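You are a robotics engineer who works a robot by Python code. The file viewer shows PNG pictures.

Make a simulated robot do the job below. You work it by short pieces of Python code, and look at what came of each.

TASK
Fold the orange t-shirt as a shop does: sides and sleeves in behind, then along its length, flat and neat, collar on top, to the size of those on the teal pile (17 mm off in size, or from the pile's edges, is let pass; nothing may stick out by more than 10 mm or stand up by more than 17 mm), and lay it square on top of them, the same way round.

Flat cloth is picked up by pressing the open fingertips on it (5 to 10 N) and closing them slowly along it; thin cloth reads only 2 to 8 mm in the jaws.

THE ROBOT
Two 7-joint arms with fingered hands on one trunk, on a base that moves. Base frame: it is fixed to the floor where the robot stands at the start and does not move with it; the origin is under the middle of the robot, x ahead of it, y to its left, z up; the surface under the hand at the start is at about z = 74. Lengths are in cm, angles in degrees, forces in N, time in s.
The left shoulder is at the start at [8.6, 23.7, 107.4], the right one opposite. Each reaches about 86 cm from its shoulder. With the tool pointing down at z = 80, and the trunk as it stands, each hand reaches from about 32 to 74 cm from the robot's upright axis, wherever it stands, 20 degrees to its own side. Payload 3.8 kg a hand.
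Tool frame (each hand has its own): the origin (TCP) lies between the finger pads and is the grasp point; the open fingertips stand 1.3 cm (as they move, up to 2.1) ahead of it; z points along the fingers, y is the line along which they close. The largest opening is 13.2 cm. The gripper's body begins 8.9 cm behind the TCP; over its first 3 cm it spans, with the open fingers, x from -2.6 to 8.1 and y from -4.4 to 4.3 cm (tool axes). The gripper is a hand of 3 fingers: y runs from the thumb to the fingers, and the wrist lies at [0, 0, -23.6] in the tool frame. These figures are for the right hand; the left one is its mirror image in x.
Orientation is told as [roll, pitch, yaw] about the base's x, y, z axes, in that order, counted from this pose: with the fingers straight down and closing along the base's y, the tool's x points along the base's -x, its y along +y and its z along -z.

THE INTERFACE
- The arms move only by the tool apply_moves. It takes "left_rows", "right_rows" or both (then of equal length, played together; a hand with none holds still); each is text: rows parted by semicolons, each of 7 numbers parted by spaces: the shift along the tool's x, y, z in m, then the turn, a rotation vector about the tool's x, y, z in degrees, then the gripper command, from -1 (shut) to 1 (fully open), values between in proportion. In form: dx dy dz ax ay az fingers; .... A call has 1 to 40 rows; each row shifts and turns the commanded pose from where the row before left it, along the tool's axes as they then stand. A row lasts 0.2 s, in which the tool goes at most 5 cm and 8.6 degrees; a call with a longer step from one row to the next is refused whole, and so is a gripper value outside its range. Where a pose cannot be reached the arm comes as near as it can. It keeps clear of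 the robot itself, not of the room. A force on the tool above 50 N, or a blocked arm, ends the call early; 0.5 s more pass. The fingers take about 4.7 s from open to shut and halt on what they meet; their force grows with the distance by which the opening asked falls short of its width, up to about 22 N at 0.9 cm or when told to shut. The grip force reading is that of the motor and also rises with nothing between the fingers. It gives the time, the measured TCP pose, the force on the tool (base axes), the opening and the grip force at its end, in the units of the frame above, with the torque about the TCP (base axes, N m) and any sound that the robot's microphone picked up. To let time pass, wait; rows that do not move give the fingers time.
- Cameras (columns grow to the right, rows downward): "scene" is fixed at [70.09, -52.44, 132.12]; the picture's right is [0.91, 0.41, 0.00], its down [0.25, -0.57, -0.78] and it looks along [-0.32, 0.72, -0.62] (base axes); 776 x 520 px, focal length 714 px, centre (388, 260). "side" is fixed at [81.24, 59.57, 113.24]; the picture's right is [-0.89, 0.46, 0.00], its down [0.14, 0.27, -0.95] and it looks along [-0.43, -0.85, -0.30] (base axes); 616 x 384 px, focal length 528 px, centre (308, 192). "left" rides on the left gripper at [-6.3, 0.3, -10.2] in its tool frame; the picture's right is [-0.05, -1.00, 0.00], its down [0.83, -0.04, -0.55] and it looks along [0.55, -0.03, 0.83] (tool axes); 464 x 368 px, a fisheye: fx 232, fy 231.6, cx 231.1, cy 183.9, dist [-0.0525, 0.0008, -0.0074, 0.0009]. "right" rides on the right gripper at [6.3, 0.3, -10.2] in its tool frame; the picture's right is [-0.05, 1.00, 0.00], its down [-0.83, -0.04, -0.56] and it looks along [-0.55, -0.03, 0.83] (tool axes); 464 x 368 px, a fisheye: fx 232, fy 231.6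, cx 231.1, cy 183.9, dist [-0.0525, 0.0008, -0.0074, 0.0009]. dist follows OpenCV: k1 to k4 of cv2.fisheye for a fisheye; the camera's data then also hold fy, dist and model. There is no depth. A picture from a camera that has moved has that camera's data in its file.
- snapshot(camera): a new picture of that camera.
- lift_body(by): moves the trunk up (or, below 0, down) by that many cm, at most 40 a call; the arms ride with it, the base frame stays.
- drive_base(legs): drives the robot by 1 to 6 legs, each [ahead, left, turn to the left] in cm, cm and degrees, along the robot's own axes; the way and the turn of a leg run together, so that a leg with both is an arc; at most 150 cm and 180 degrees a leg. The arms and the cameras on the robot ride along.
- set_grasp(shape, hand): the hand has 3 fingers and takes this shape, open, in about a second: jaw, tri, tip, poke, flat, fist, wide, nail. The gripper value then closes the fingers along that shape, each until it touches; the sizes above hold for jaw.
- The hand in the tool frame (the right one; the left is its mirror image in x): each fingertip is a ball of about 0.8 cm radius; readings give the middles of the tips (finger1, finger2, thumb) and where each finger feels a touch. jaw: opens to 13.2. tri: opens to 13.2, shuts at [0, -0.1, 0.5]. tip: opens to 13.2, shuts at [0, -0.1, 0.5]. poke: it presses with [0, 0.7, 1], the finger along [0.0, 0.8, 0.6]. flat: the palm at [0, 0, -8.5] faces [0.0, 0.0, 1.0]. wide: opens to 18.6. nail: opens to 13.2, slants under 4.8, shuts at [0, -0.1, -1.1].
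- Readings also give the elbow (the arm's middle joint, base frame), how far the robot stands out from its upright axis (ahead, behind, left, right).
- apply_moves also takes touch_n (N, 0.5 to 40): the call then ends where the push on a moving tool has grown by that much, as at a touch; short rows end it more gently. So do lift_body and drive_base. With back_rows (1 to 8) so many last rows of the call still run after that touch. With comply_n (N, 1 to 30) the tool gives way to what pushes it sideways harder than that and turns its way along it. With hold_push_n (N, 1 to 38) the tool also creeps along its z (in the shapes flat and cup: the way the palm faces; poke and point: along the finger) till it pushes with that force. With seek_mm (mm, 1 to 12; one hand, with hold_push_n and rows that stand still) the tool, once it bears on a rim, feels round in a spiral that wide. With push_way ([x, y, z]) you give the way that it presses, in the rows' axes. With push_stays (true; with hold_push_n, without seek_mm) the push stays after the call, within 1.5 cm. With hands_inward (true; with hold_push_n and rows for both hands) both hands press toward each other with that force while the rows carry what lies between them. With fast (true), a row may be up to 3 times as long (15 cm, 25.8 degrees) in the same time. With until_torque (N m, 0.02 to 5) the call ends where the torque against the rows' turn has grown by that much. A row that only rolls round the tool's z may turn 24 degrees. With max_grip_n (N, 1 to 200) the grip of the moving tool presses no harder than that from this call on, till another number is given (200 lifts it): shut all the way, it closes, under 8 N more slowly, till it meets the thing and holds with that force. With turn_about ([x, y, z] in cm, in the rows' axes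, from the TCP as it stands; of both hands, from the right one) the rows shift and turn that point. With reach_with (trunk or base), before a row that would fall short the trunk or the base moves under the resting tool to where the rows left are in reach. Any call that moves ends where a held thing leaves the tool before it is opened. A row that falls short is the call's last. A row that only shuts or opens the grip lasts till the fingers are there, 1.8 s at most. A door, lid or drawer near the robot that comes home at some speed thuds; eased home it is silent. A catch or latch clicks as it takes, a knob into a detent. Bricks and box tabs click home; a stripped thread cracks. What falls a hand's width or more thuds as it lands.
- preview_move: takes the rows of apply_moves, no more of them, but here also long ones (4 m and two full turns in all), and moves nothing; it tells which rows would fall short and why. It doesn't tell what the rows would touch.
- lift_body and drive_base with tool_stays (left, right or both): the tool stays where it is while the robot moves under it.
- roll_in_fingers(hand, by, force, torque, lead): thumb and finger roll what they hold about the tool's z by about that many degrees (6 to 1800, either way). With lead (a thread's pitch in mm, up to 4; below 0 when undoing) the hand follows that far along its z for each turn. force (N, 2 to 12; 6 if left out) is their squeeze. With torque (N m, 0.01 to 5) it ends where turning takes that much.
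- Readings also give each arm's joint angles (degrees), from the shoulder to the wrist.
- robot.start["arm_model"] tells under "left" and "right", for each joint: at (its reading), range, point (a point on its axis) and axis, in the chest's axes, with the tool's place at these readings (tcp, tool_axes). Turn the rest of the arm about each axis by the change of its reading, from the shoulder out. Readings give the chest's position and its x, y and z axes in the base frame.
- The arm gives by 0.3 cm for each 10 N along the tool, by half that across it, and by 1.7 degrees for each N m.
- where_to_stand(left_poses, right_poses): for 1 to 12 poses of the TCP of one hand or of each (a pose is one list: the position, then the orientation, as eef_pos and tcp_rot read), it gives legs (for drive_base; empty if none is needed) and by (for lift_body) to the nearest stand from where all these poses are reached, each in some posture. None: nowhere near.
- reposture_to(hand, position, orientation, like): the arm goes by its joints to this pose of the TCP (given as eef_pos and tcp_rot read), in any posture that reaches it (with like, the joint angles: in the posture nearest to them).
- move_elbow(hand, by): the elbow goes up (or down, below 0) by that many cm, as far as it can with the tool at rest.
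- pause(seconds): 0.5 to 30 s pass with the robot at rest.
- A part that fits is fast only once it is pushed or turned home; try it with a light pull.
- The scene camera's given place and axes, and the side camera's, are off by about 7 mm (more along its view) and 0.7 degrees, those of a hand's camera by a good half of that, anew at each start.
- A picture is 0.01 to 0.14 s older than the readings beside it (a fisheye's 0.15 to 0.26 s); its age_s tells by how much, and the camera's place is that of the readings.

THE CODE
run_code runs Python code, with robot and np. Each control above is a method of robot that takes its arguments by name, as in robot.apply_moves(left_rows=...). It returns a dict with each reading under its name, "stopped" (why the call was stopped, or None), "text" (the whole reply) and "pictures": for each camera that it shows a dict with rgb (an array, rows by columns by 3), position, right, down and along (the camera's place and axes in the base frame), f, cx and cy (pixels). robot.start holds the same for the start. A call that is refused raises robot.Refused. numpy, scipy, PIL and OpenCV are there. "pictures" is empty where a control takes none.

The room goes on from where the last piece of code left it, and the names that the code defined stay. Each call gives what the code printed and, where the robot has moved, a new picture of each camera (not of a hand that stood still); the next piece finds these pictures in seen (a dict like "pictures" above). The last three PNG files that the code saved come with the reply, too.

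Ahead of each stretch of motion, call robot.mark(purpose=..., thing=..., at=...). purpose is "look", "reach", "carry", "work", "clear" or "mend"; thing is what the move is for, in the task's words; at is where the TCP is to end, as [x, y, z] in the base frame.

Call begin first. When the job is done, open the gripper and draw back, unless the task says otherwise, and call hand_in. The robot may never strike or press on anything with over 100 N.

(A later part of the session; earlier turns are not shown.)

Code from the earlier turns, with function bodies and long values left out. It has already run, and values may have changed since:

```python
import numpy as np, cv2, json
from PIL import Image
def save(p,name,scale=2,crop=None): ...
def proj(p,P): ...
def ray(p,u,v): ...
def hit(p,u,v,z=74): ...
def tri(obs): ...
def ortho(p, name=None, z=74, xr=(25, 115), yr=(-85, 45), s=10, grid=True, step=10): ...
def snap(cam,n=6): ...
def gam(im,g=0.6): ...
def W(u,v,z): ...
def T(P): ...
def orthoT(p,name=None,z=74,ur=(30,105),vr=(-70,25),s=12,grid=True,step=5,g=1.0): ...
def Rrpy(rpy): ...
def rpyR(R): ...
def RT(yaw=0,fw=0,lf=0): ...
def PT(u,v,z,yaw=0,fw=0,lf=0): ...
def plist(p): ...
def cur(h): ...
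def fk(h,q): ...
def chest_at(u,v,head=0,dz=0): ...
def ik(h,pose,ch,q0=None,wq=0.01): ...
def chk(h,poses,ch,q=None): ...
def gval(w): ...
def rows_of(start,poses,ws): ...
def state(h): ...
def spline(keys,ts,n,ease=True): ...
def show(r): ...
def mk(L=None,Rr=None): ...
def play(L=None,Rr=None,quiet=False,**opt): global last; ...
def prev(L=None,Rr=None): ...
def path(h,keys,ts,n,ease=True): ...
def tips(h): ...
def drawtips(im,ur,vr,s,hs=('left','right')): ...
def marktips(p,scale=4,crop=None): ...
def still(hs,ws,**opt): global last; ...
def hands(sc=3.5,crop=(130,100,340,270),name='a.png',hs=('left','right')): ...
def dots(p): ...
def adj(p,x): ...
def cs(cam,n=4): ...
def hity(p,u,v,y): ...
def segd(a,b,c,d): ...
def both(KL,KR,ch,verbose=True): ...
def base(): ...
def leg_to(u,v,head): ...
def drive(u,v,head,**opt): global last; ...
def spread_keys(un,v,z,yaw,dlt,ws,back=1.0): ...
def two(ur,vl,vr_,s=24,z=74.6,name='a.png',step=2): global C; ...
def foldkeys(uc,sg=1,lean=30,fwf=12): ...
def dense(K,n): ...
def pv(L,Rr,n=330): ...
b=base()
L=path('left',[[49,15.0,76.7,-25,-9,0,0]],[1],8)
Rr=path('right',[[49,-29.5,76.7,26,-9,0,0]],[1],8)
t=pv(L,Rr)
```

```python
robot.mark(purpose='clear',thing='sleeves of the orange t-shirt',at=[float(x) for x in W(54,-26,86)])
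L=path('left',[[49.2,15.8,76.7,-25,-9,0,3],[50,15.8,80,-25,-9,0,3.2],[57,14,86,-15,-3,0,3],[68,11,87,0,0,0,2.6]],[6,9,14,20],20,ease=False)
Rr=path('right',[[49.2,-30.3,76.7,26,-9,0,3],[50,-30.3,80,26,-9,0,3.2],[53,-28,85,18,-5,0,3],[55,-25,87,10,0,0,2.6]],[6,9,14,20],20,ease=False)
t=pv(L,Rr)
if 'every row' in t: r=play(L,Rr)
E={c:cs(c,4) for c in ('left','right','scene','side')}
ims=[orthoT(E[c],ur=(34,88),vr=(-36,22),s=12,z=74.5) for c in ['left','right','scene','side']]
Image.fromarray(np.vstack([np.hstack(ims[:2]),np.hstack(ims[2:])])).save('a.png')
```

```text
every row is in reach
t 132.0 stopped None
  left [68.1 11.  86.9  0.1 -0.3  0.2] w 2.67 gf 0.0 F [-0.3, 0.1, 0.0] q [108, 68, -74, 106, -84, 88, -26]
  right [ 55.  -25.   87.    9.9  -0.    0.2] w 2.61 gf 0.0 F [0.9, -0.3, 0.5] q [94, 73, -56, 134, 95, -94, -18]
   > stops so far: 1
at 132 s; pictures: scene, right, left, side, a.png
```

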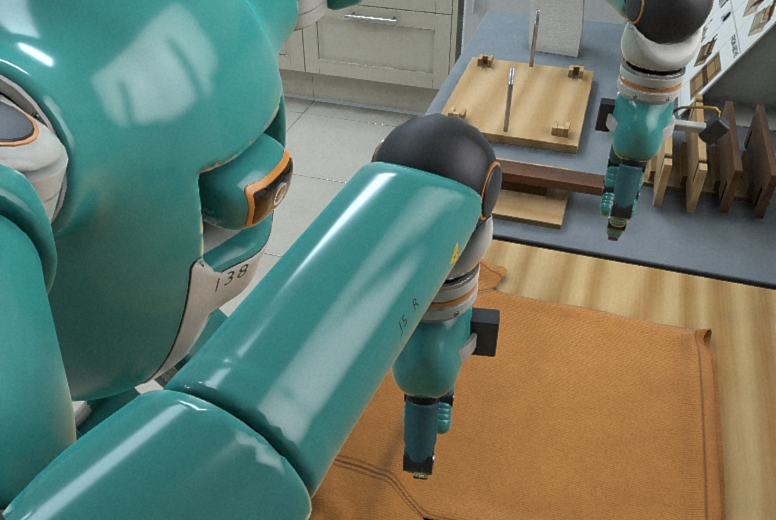

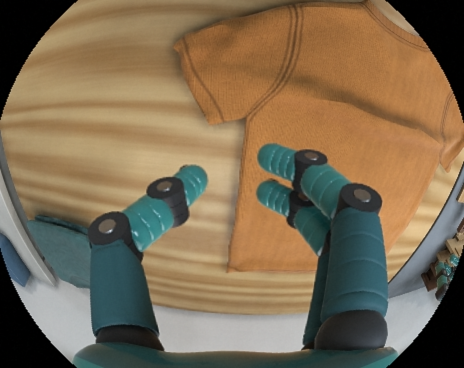

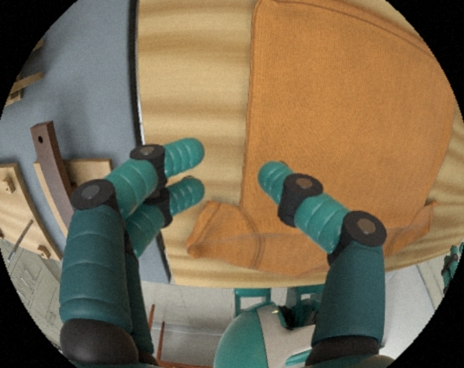

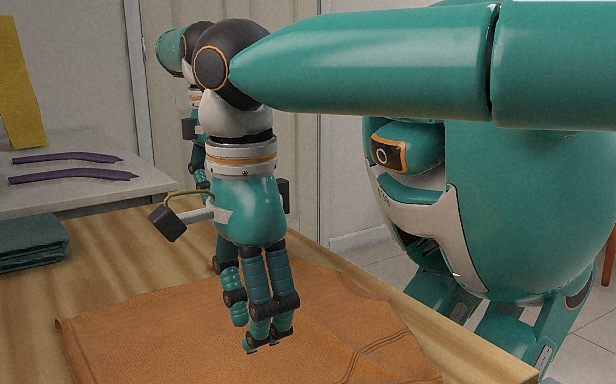

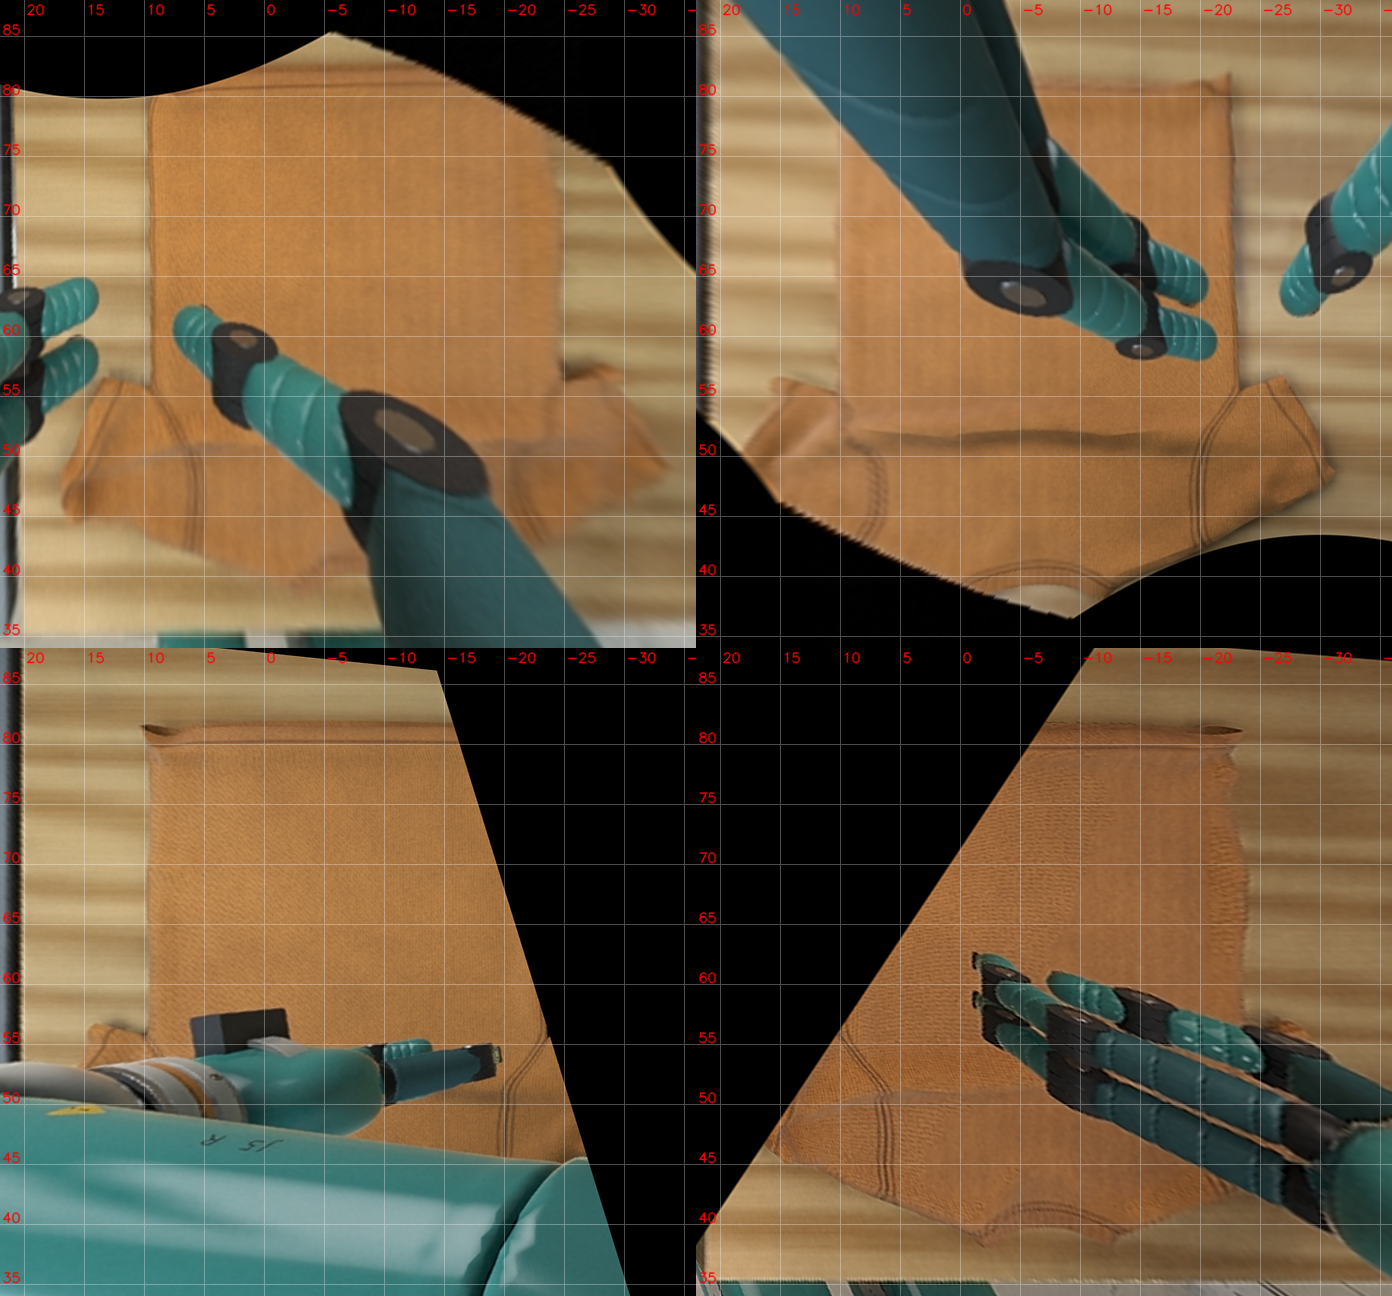

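```python
robot.mark(purpose='reach',thing='left side and sleeve of the orange t-shirt',at=[float(x) for x in W(50.5,14.3,75.5)])
L=path('left',[[77.5,8.6,84,0,0,0,2.5],[77.5,8.0,79.5,0,0,0,2.5]],[10,20],20)
Rr=path('right',[[54.5,-6,86,0,0,0,2.6],[51.5,9,83,0,0,0,2.6],[50.5,14.0,80,0,0,0,2.6]],[19,34.5,41],20)
t=pv(L,Rr)
if 'every row' in t:
    r=play(L,Rr)
    C={c:cs(c,4) for c in ('left','right')}
    a=drawtips(orthoT(C['left'],ur=(66,86),vr=(-4,16),s=32,z=74.5,step=2),(66,86),(-4,16),32,('left',)); b=drawtips(orthoT(C['right'],ur=(40,60),vr=(0,20),s=32,z=74.7,step=2),(40,60),(0,20),32,('right',))
    Image.fromarray(np.hstack([a,b])).save('a.png')
```

```text
every row is in reach
t 136.4 stopped None
  left [77.5  7.9 79.5 -0.   0.2 -0.1] w 2.55 gf 0.0 F [0.0, 0.3, 0.5] q [106, 52, -78, 79, -90, 83, -39]
  right [50.3 14.  79.9  0.3  0.1  0. ] w 2.61 gf 0.0 F [0.5, -0.3, 0.5] q [113, 0, -74, 82, 81, -92, 13]
   > stops so far: 1
at 136 s; pictures: scene, right, left, side, a.png
```

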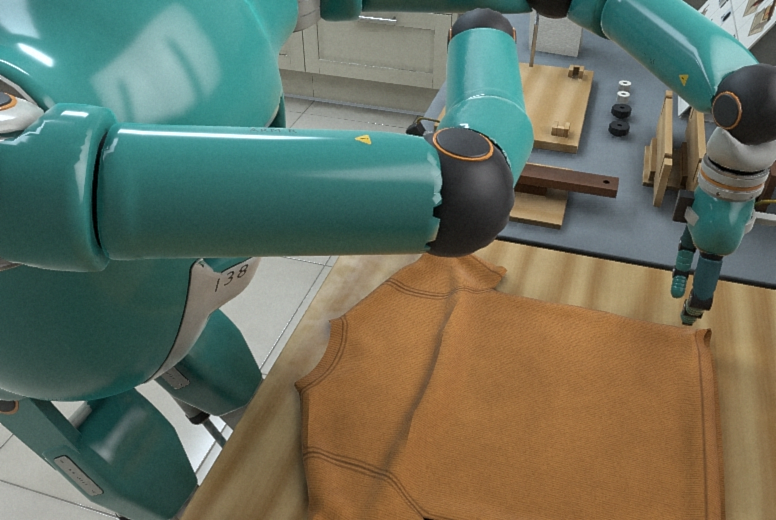

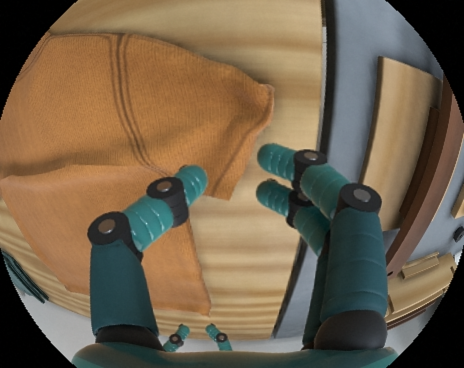

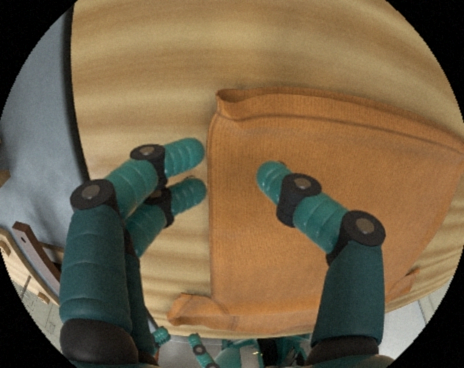

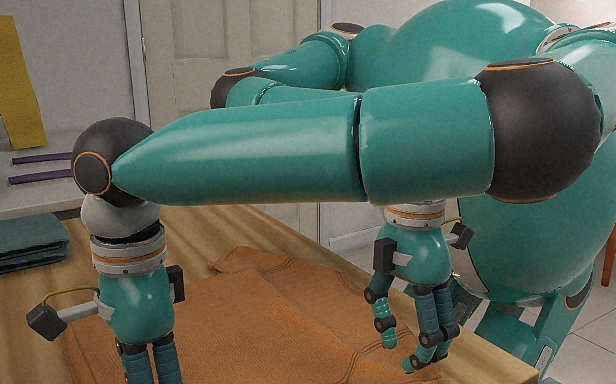

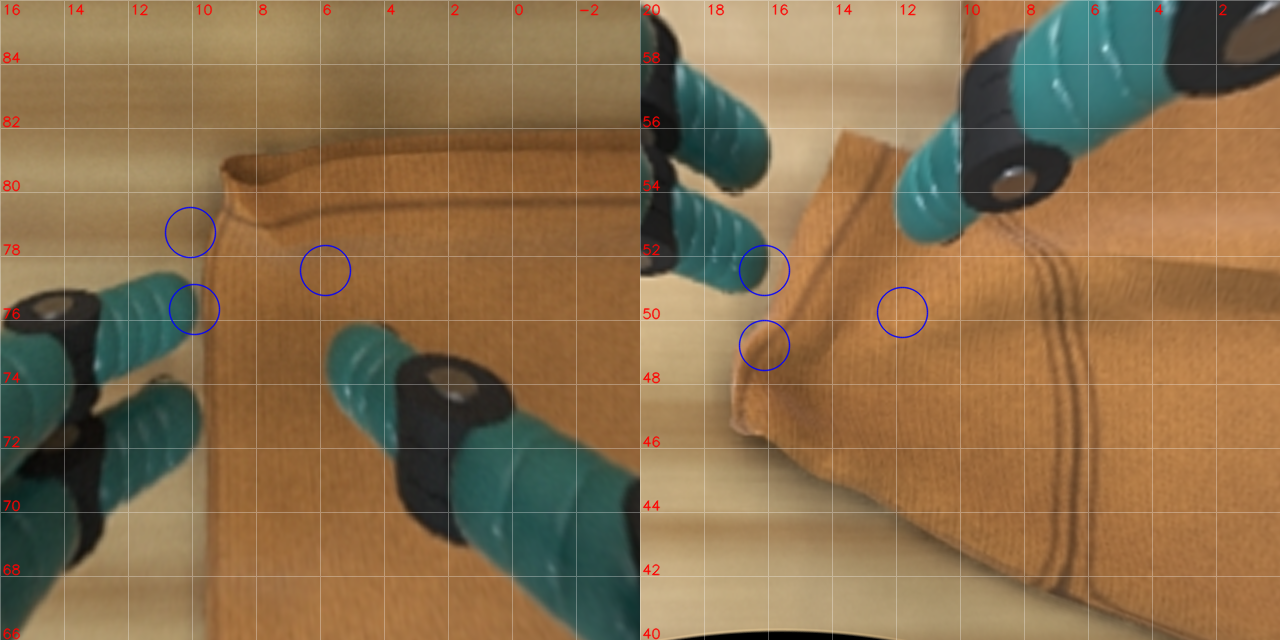

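```python
def pinch(pl,pr,wl,wr,dl=(0,0),dr=(0,0),n0=4,force=7,n=8,pic=None):
    "pl, pr: u,v,z,yaw,fw,lf just above the cloth; dl, dr: shift (u,v) while closing"
    global r
    hs=[h for h,p in (('left',pl),('right',pr)) if p is not None]
    L=path('left',[list(pl)+[wl]],[1],n0) if pl is not None else None
    Rr=path('right',[list(pr)+[wr]],[1],n0) if pr is not None else None
    t=robot.preview_move(**mk(L,Rr))['text']
    if 'every row' not in t: print(t[:600]); return False
    r=play(L,Rr,quiet=True)
    r=still(hs,{'left':[wl]*6,'right':[wr]*6},hold_push_n=force)
    i1=[snap(h,1)['rgb'] for h in hs]
    K={}
    for h,w,d in (('left',wl,dl),('right',wr,dr)):
        if h not in hs: K[h]=None; continue
        s=state(h); k=[]
        for f in list(np.arange(1,n+1)/n)+[1]:
            q=s.copy(); q[0]+=d[0]*f; q[1]+=d[1]*f; q[6]=w*(1-f); k.append(q)
        K[h]=np.array(k)
    r=play(K['left'],K['right'],hold_push_n=force)
    i2=[snap(h,2)['rgb'] for h in hs]
    z=lambda im: cv2.resize(im[110:250,150:320],None,fx=3.5,fy=3.5,interpolation=cv2.INTER_CUBIC)
    Image.fromarray(np.vstack([np.hstack([z(i) for i in i1]),np.hstack([z(i) for i in i2])])).save(pic or 'a.png')
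    return True
pinch([77.3,7.85,76.1,0,0,0],[50.2,13.95,76.2,0,0,0],2.5,2.6,(0,-1.1),(0,-1.1))
```

```text
t 139.3 stopped None
  left [77.3  7.8 75.4 -0.   0.3 -0.4] w 2.58 gf 0.1 F [-1.2, 1.3, 7.9] q [102, 50, -79, 78, -92, 79, -39]
  right [50.2 14.  75.7 -0.3  0.1  0.2] w 2.58 gf 0.0 F [1.9, -0.1, 7.2] q [109, 0, -77, 80, 77, -88, 13]
   > stops so far: 1
t 141.6 stopped None
  left [77.3  6.8 75.2  0.   0.4  0.1] w 0.93 gf 22.2 F [0.3, 2.2, 5.7] q [102, 48, -79, 77, -93, 79, -38]
  right [50.2 12.9 75.4 -0.2  0.1  0.4] w 0.69 gf 21.8 F [0.1, 1.9, 8.1] q [108, 1, -78, 84, 76, -88, 14]
   > left_touch: [[-0.86, 0.8, 1.18], [1.63, 0.64, 1.19], -]
   > stops so far: 1
at 142 s; pictures: scene, right, left, side, a.png
```

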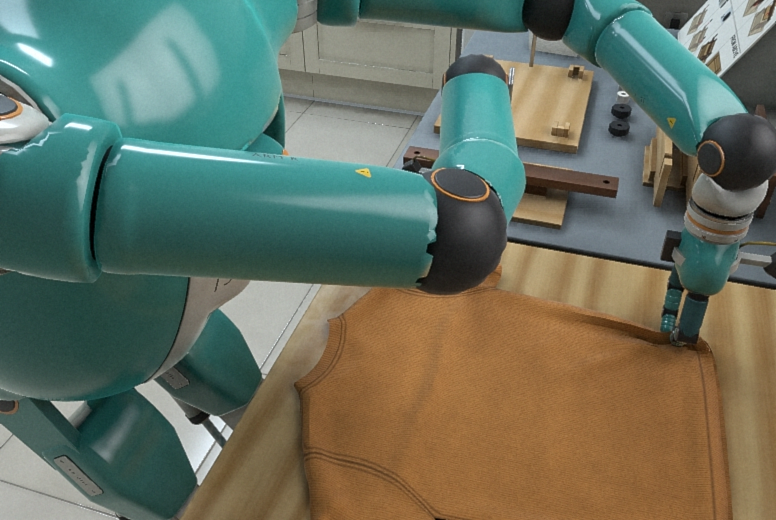

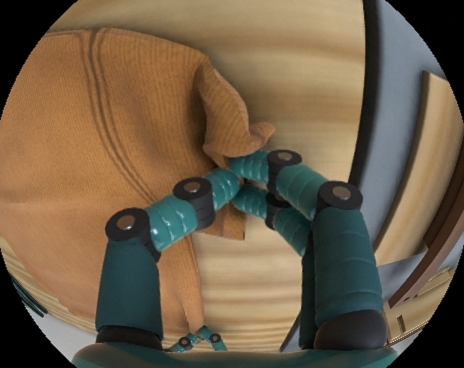

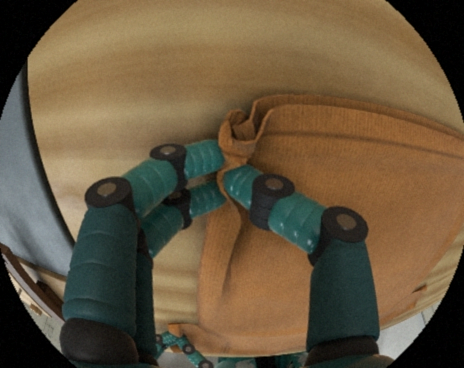

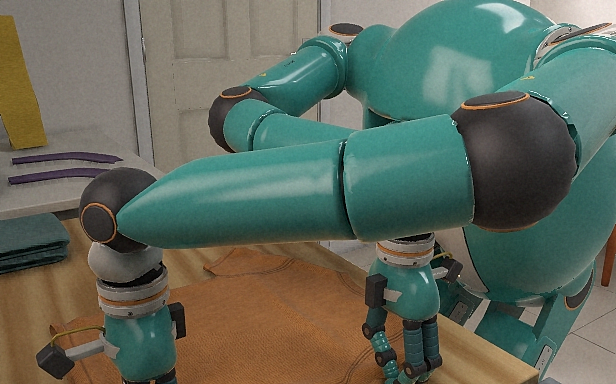

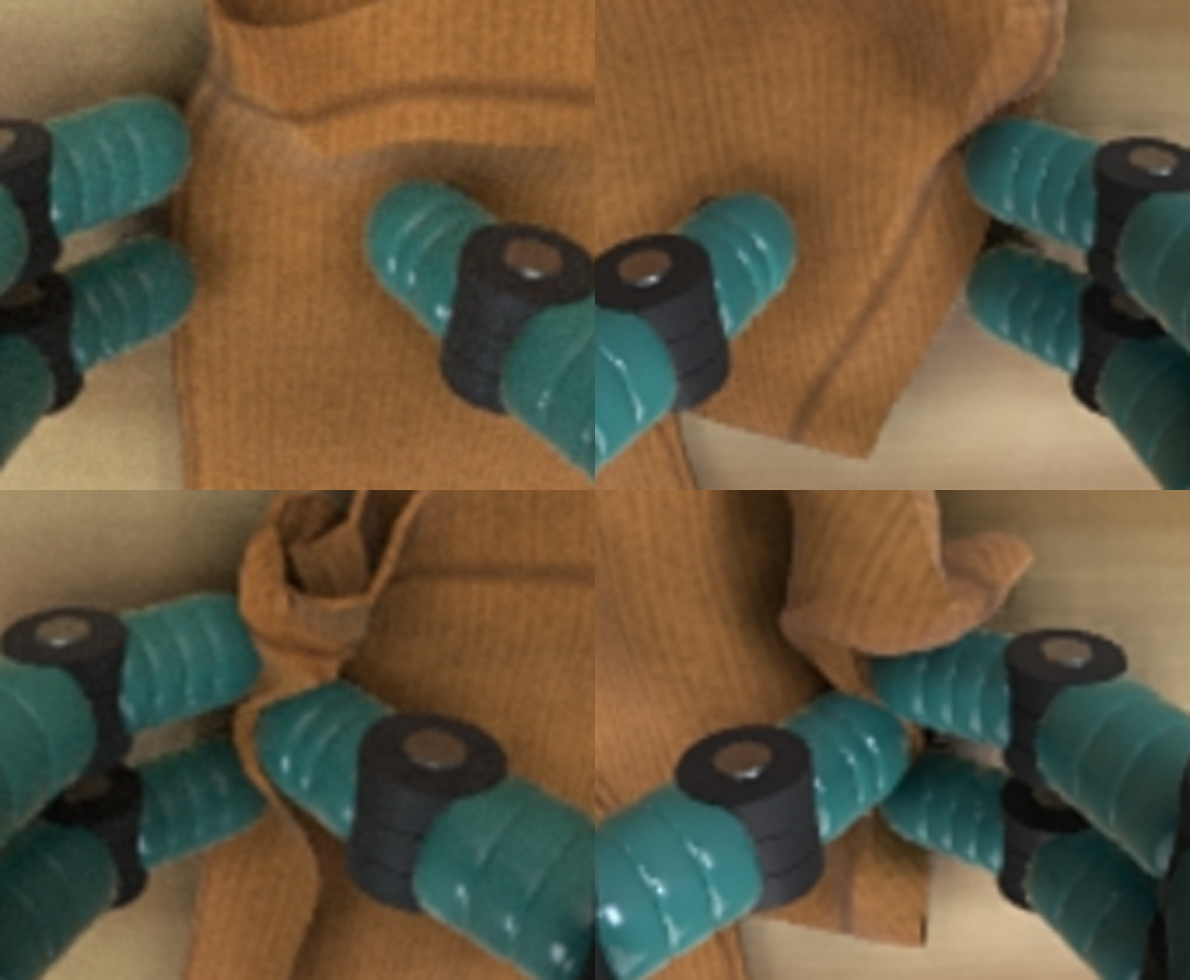

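```python
robot.mark(purpose='work',thing='left side and sleeve of the orange t-shirt: fold in',at=[float(x) for x in W(50.2,-8,77)])
def arc(u0,u1,vf,R,phis,sg,lean,fw=0,yaw=0,shrink=1.0,zmin=76.0,p1=165):
    K=[]
    for ph in phis:
        f=ph/p1; rr=R-shrink*(ph/180)**2; a=np.radians(ph)
        K.append([u0+(u1-u0)*min(1,f*2),vf+sg*rr*np.cos(a),max(zmin,74.9+rr*np.sin(a)+.7*f),yaw,fw*f,sg*lean*f,0])
    return np.array(K)
ph=np.array([8,16,25,35,45,55,65,75,85,95,105,115,124,132,139,145,148])
L=arc(77.3,77.7,1.5,5.3,ph,1,20,6); Rr=arc(50.2,50.2,1.8,11.1,ph,1,20)
t=pv(L,Rr)
if 'every row' in t: r=play(L,Rr)
```

```text
every row is in reach
t 145.5 stopped None
  left [77.7 -2.5 77.6 -0.2  4.9 17.4] w 0.45 gf 22.6 F [-0.1, 0.1, -0.2] q [113, 26, -86, 63, -99, 91, -28]
  right [50.2 -7.1 80.9 -0.1 -0.4 17.1] w 0.33 gf 22.5 F [0.7, 0.5, 0.8] q [91, 47, -63, 134, 75, -83, 14]
   > stops so far: 1
at 146 s; pictures: scene, right, left, side
```

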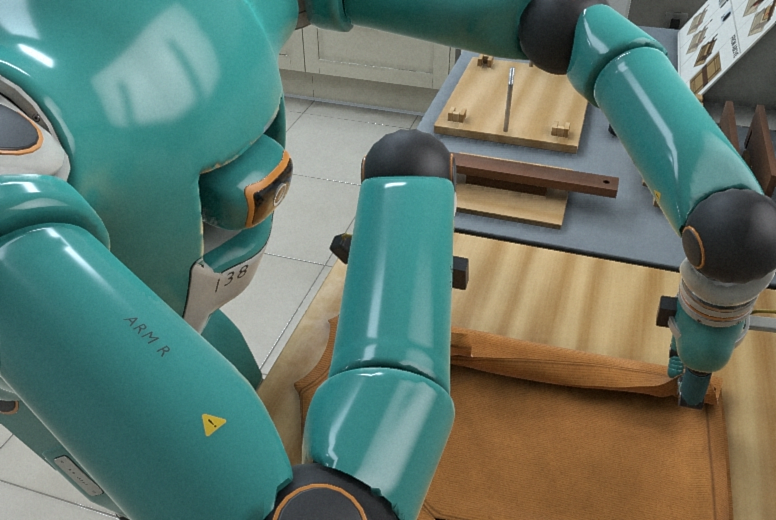

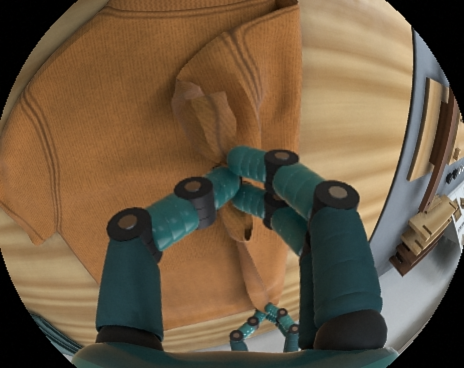

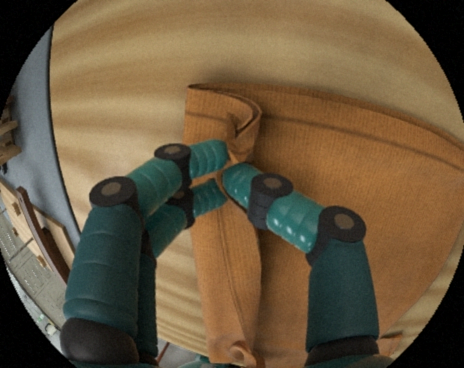

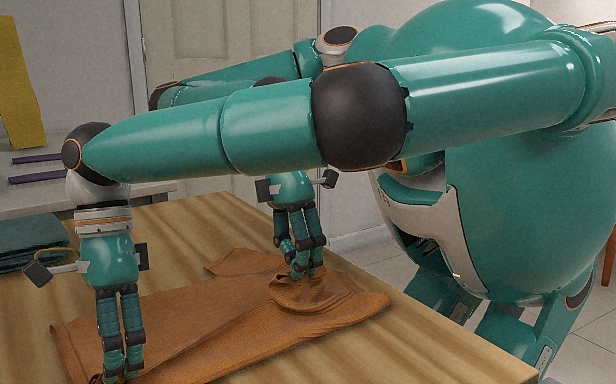

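```python
def four(ur=(35,86),vr=(-26,10),s=14,z=75,name='a.png',cams=('left','right','scene','side'),step=2):
    global E
    E={c:cs(c,4) for c in cams}
    ims=[orthoT(E[c],ur=ur,vr=vr,s=s,z=z,step=step) for c in cams]
    Image.fromarray(np.hstack(ims)).save(name)
four(vr=(-16,10),s=16,z=74.8)
save(E['side'],'b.png',4.2,(40,220,400,384))
```

```text
at 146 s; pictures: a.png, b.png
```

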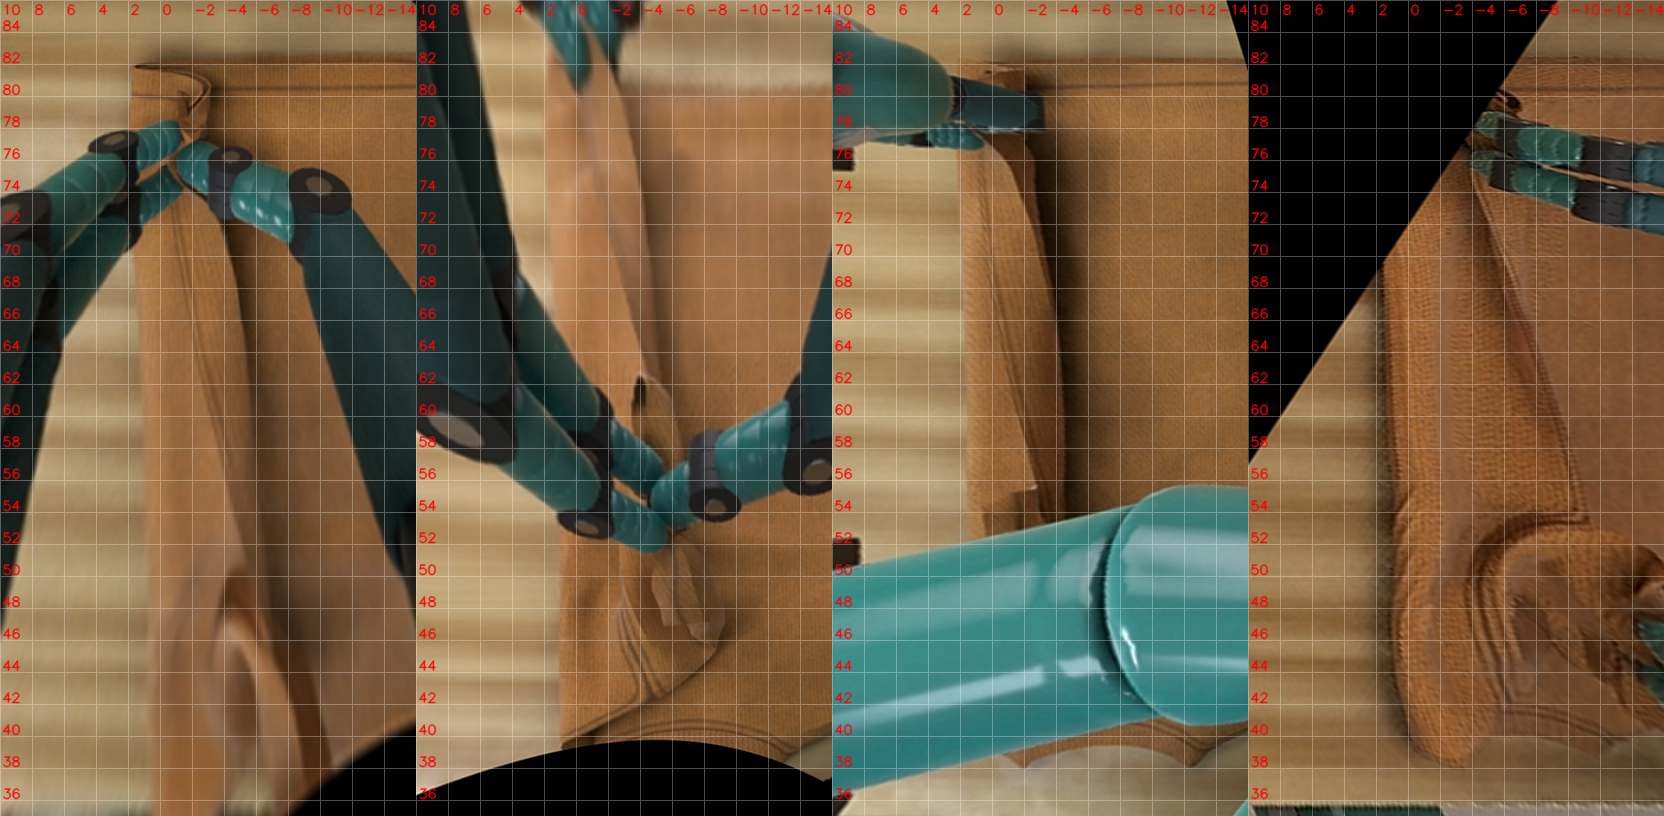

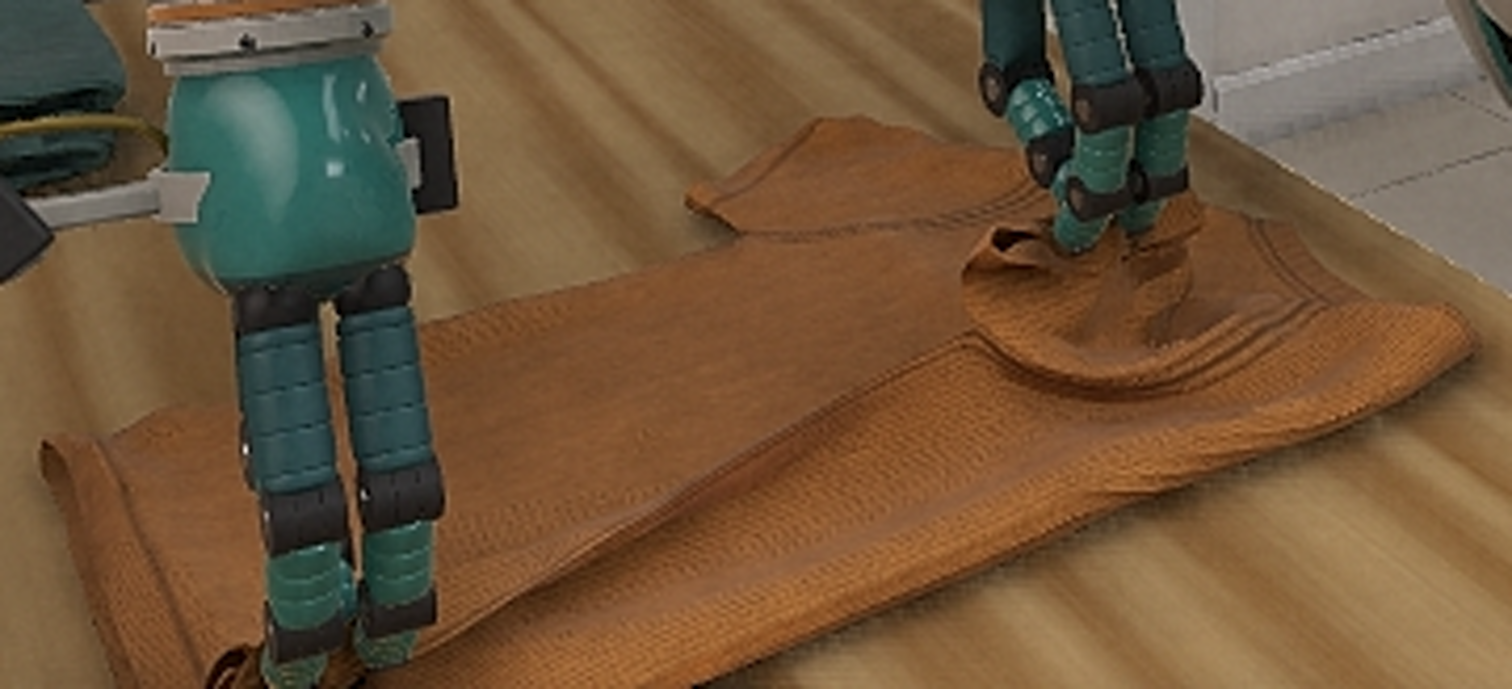

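```python
KL=[[77.7,-3.0,76.7,0,5,17,0],[77.7,-3.2,76.9,0,5,15,2.4],[77.7,-3.8,79.5,0,5,12,3],[77,-3.5,84,0,3,6,3]]
KR=[[50.2,-8.5,77.3,0,0,17,0],[50.2,-8.7,77.4,0,0,15,2.4],[50.4,-9.5,80,0,0,12,3],[53,-13,85,0,0,6,3]]
ts=[4,10,13,17]
L=path('left',KL,ts,17,False); Rr=path('right',KR,ts,17,False)
t=pv(L,Rr)
if 'every row' in t:
    r=play(L,Rr)
    four(vr=(-16,10),s=16,z=75)
    save(E['side'],'b.png',4.2,(40,220,400,384))
```

```text
every row is in reach
t 149.4 stopped None
  left [77.  -3.5 84.   0.1  3.3  6.5] w 2.94 gf 0.1 F [-0.1, 0.7, -0.2] q [115, 35, -78, 71, -93, 91, -28]
  right [ 53.  -13.   85.    0.3  -0.    6.6] w 2.94 gf 0.0 F [0.6, 0.0, 0.6] q [97, 53, -60, 132, 88, -92, 8]
   > stops so far: 1
at 149 s; pictures: scene, right, left, side, a.png, b.png
```

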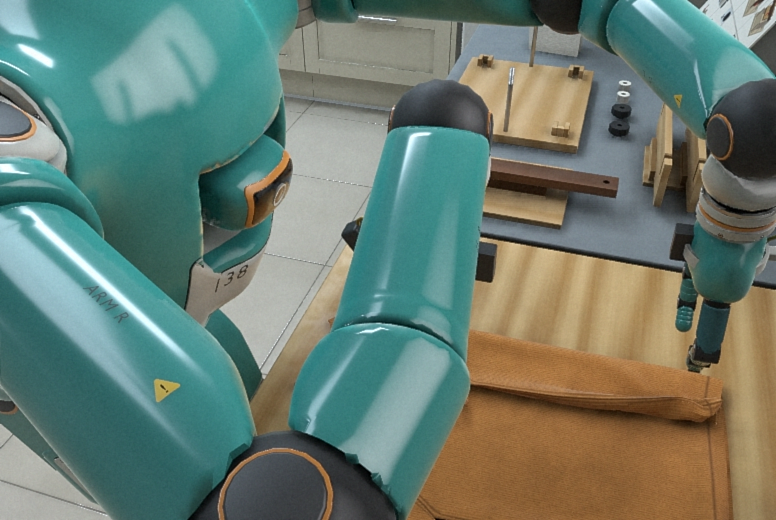

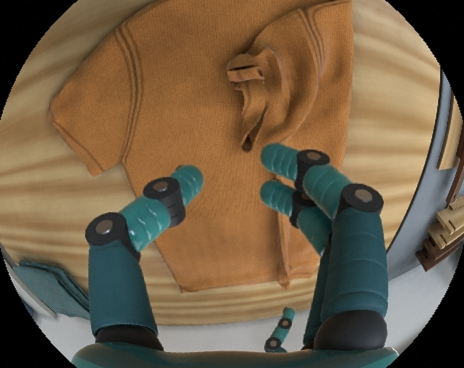

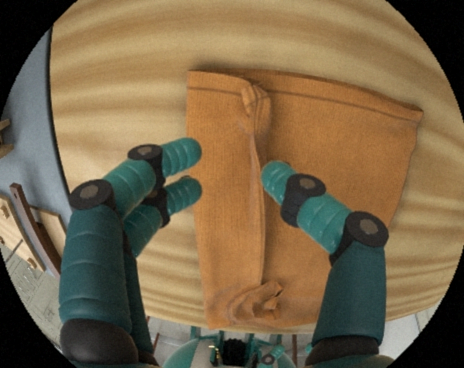

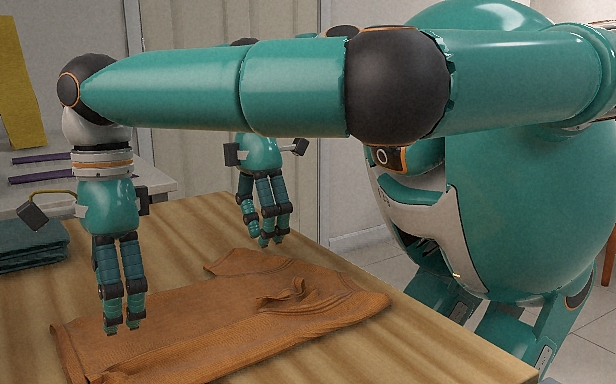

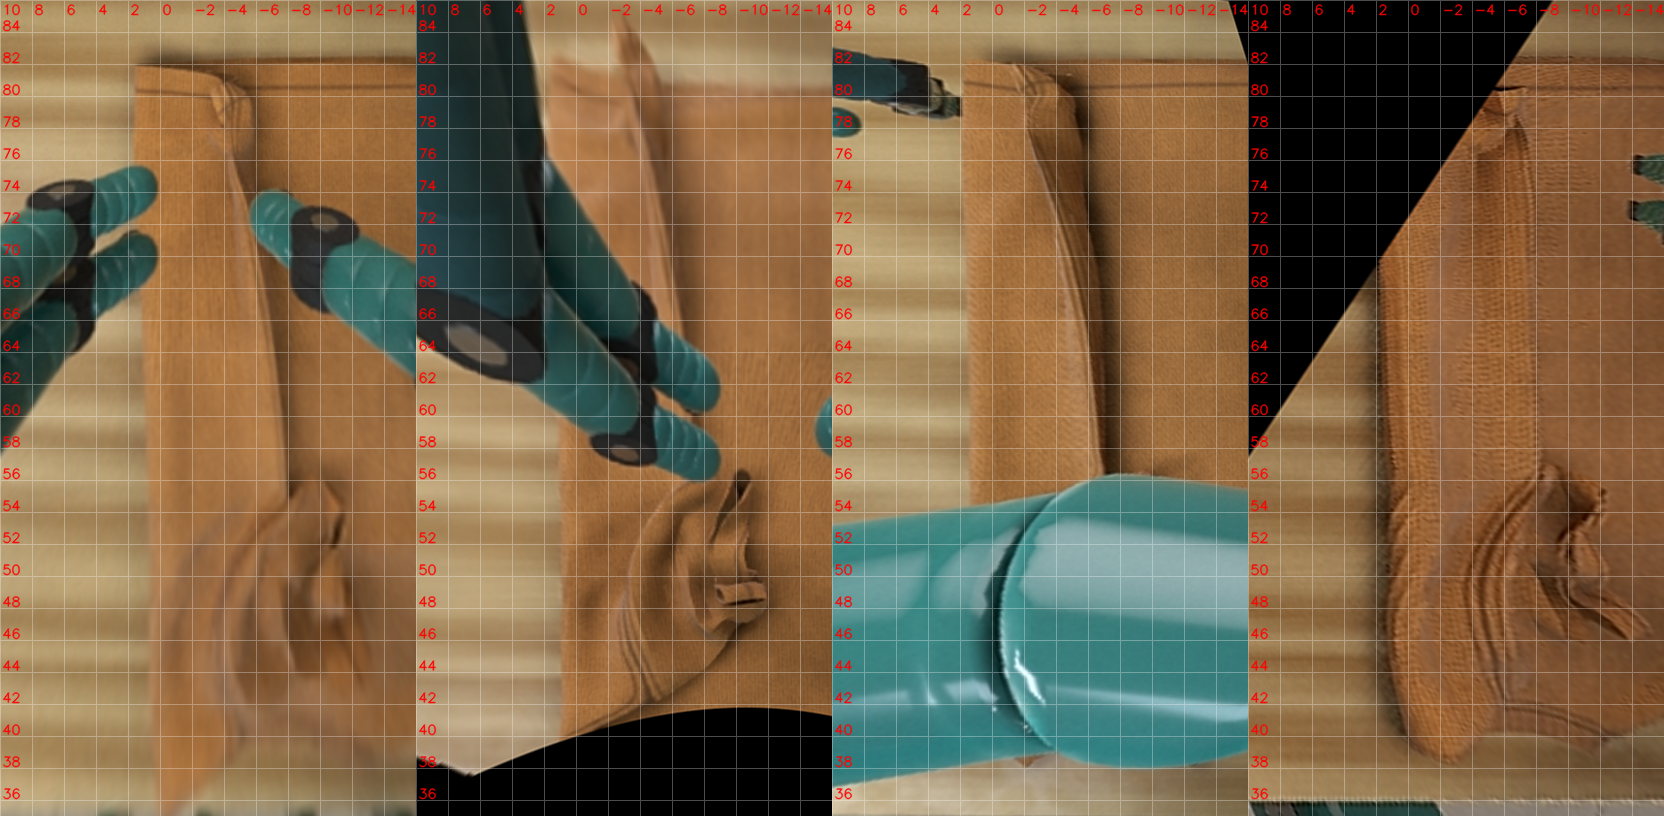

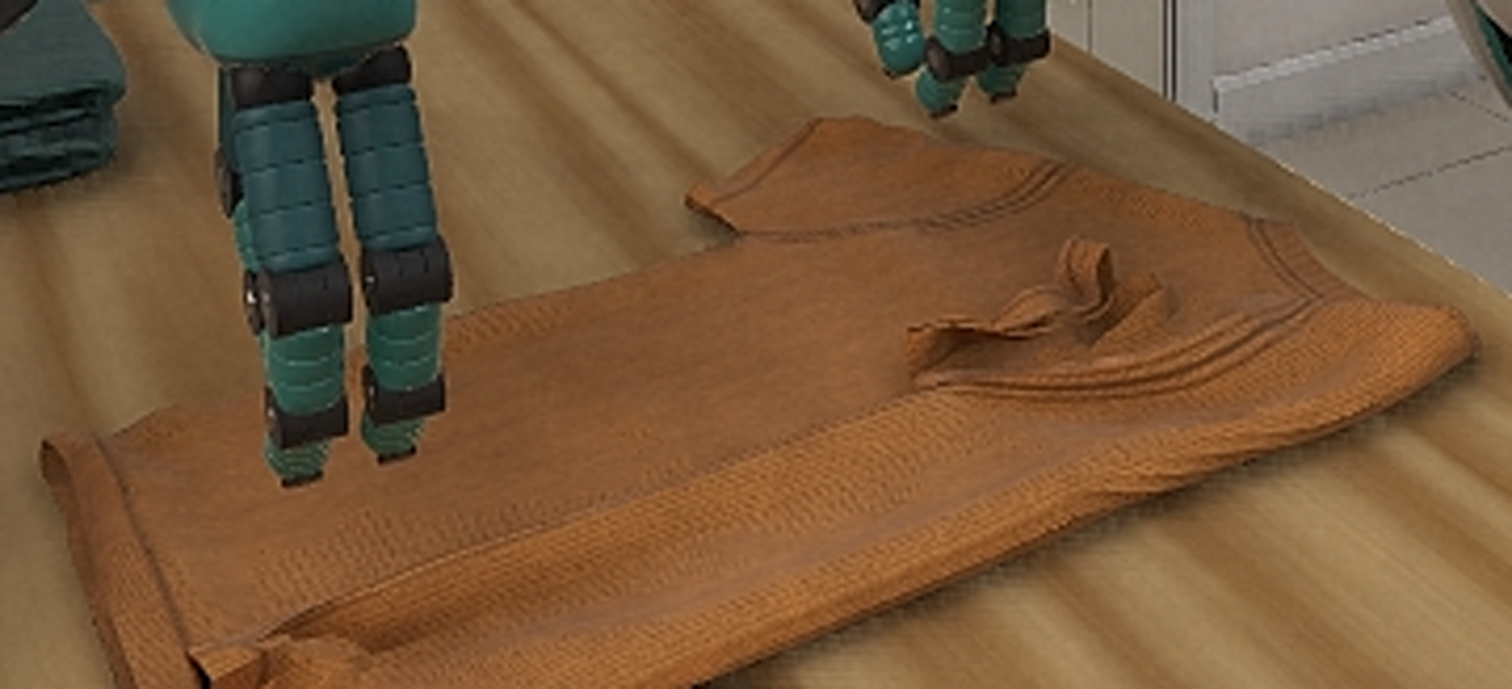

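```python
a=cv2.resize(E['right']['rgb'][20:165,205:335],None,fx=6,fy=6,interpolation=cv2.INTER_CUBIC); b=cv2.resize(E['left']['rgb'][55:200,175:305],None,fx=6,fy=6,interpolation=cv2.INTER_CUBIC)
Image.fromarray(np.hstack([b,a])).save('a.png')
save(E['side'],'b.png',12,(245,265,345,325))
for nm,a_,b_ in (('top corner',(229,75),(296,279)),('corner2',(262,72),(303,278)),('low corner',(249,148),(257,299))):
    X,e=tri([(E['right'],*a_),(E['side'],*b_)]); print(nm,T(X),e)
```

```text
top corner [ 48.74 -11.81  76.46] [array([ 0.8, -1.3]), array([-0.8, -0. ])]
corner2 [48.67 -9.51 77.58] [array([-0.8,  1.2]), array([ 0.8, -0. ])]
low corner [ 56.   -10.38  75.85] [array([-0.8,  1.5]), array([1.1, 0.3])]
at 149 s; pictures: a.png, b.png
```

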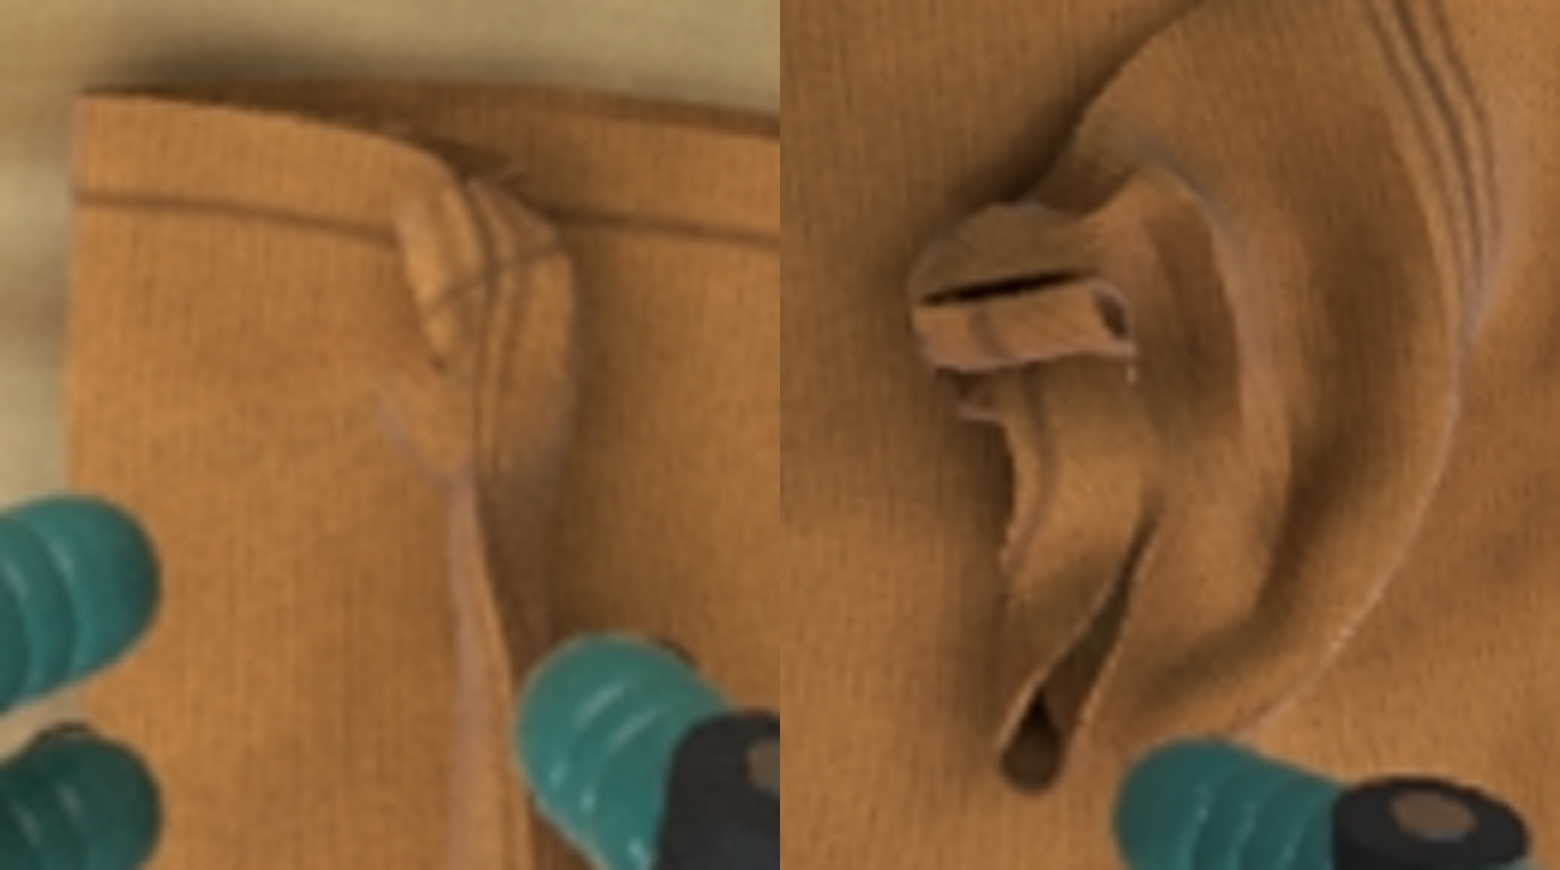

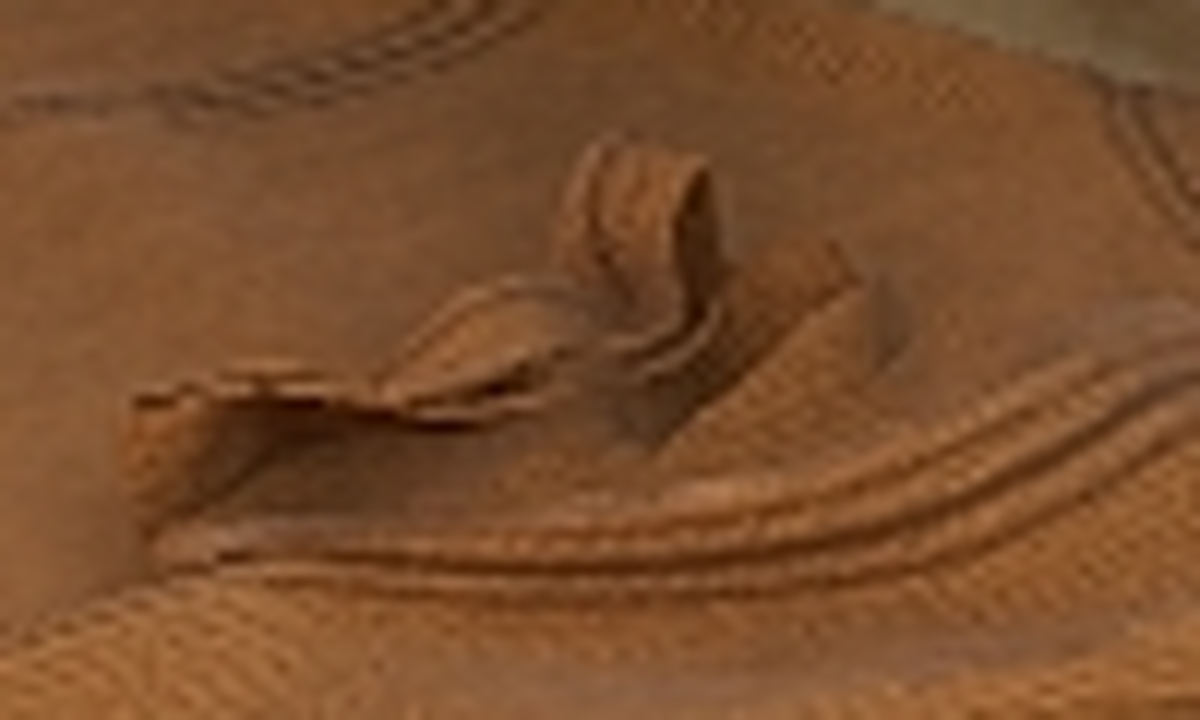

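```python
robot.mark(purpose='work',thing='left cuff and hem corner: smooth them',at=[float(x) for x in W(50.2,-16.5,77.3)])
L=path('left',[[78.2,-3.4,79.5,0,0,-13,4.7],[78.2,-3.8,77.0,0,0,-15,5]],[5,8],8); Rr=path('right',[[50.4,-8.6,80,0,0,-13,4.7],[50.2,-8.2,77.45,0,0,-15,5]],[5,8],8)
t=pv(L,Rr)
if 'every row' in t:
    r=play(L,Rr)
    hands(3,(120,70,350,290),'b.png')
    L=path('left',[[78.2,-10.3,76.9,0,0,-15,5]],[1],10); Rr=path('right',[[50.2,-16.3,77.25,0,0,-15,5]],[1],10)
    r=play(L,Rr,touch_n=4)
    hands(3,(120,70,350,290))
```

```text
every row is in reach
t 151.4 stopped None
  left [ 78.2  -3.9  77.   -0.2  -0.2 -15. ] w 4.89 gf 0.1 F [-0.1, 0.3, 0.3] q [101, 40, -71, 70, -88, 74, -40]
  right [ 50.3  -8.2  77.3  -0.5   0.3 -15. ] w 4.83 gf 0.1 F [0.7, -0.4, 0.4] q [108, 28, -83, 116, 85, -99, 22]
   > stops so far: 1
t 155.1 stopped None
  left [ 78.2 -10.2  76.9  -0.2  -0.2 -15. ] w 4.89 gf 0.1 F [-0.1, 0.3, -0.2] q [104, 30, -72, 62, -89, 74, -38]
  right [ 50.2 -16.3  77.4   0.1  -0.3 -15.2] w 4.86 gf 0.0 F [0.1, 0.2, 0.0] q [104, 42, -83, 128, 83, -98, 19]
   > stops so far: 1
at 155 s; pictures: scene, right, left, side, b.png, a.png
```

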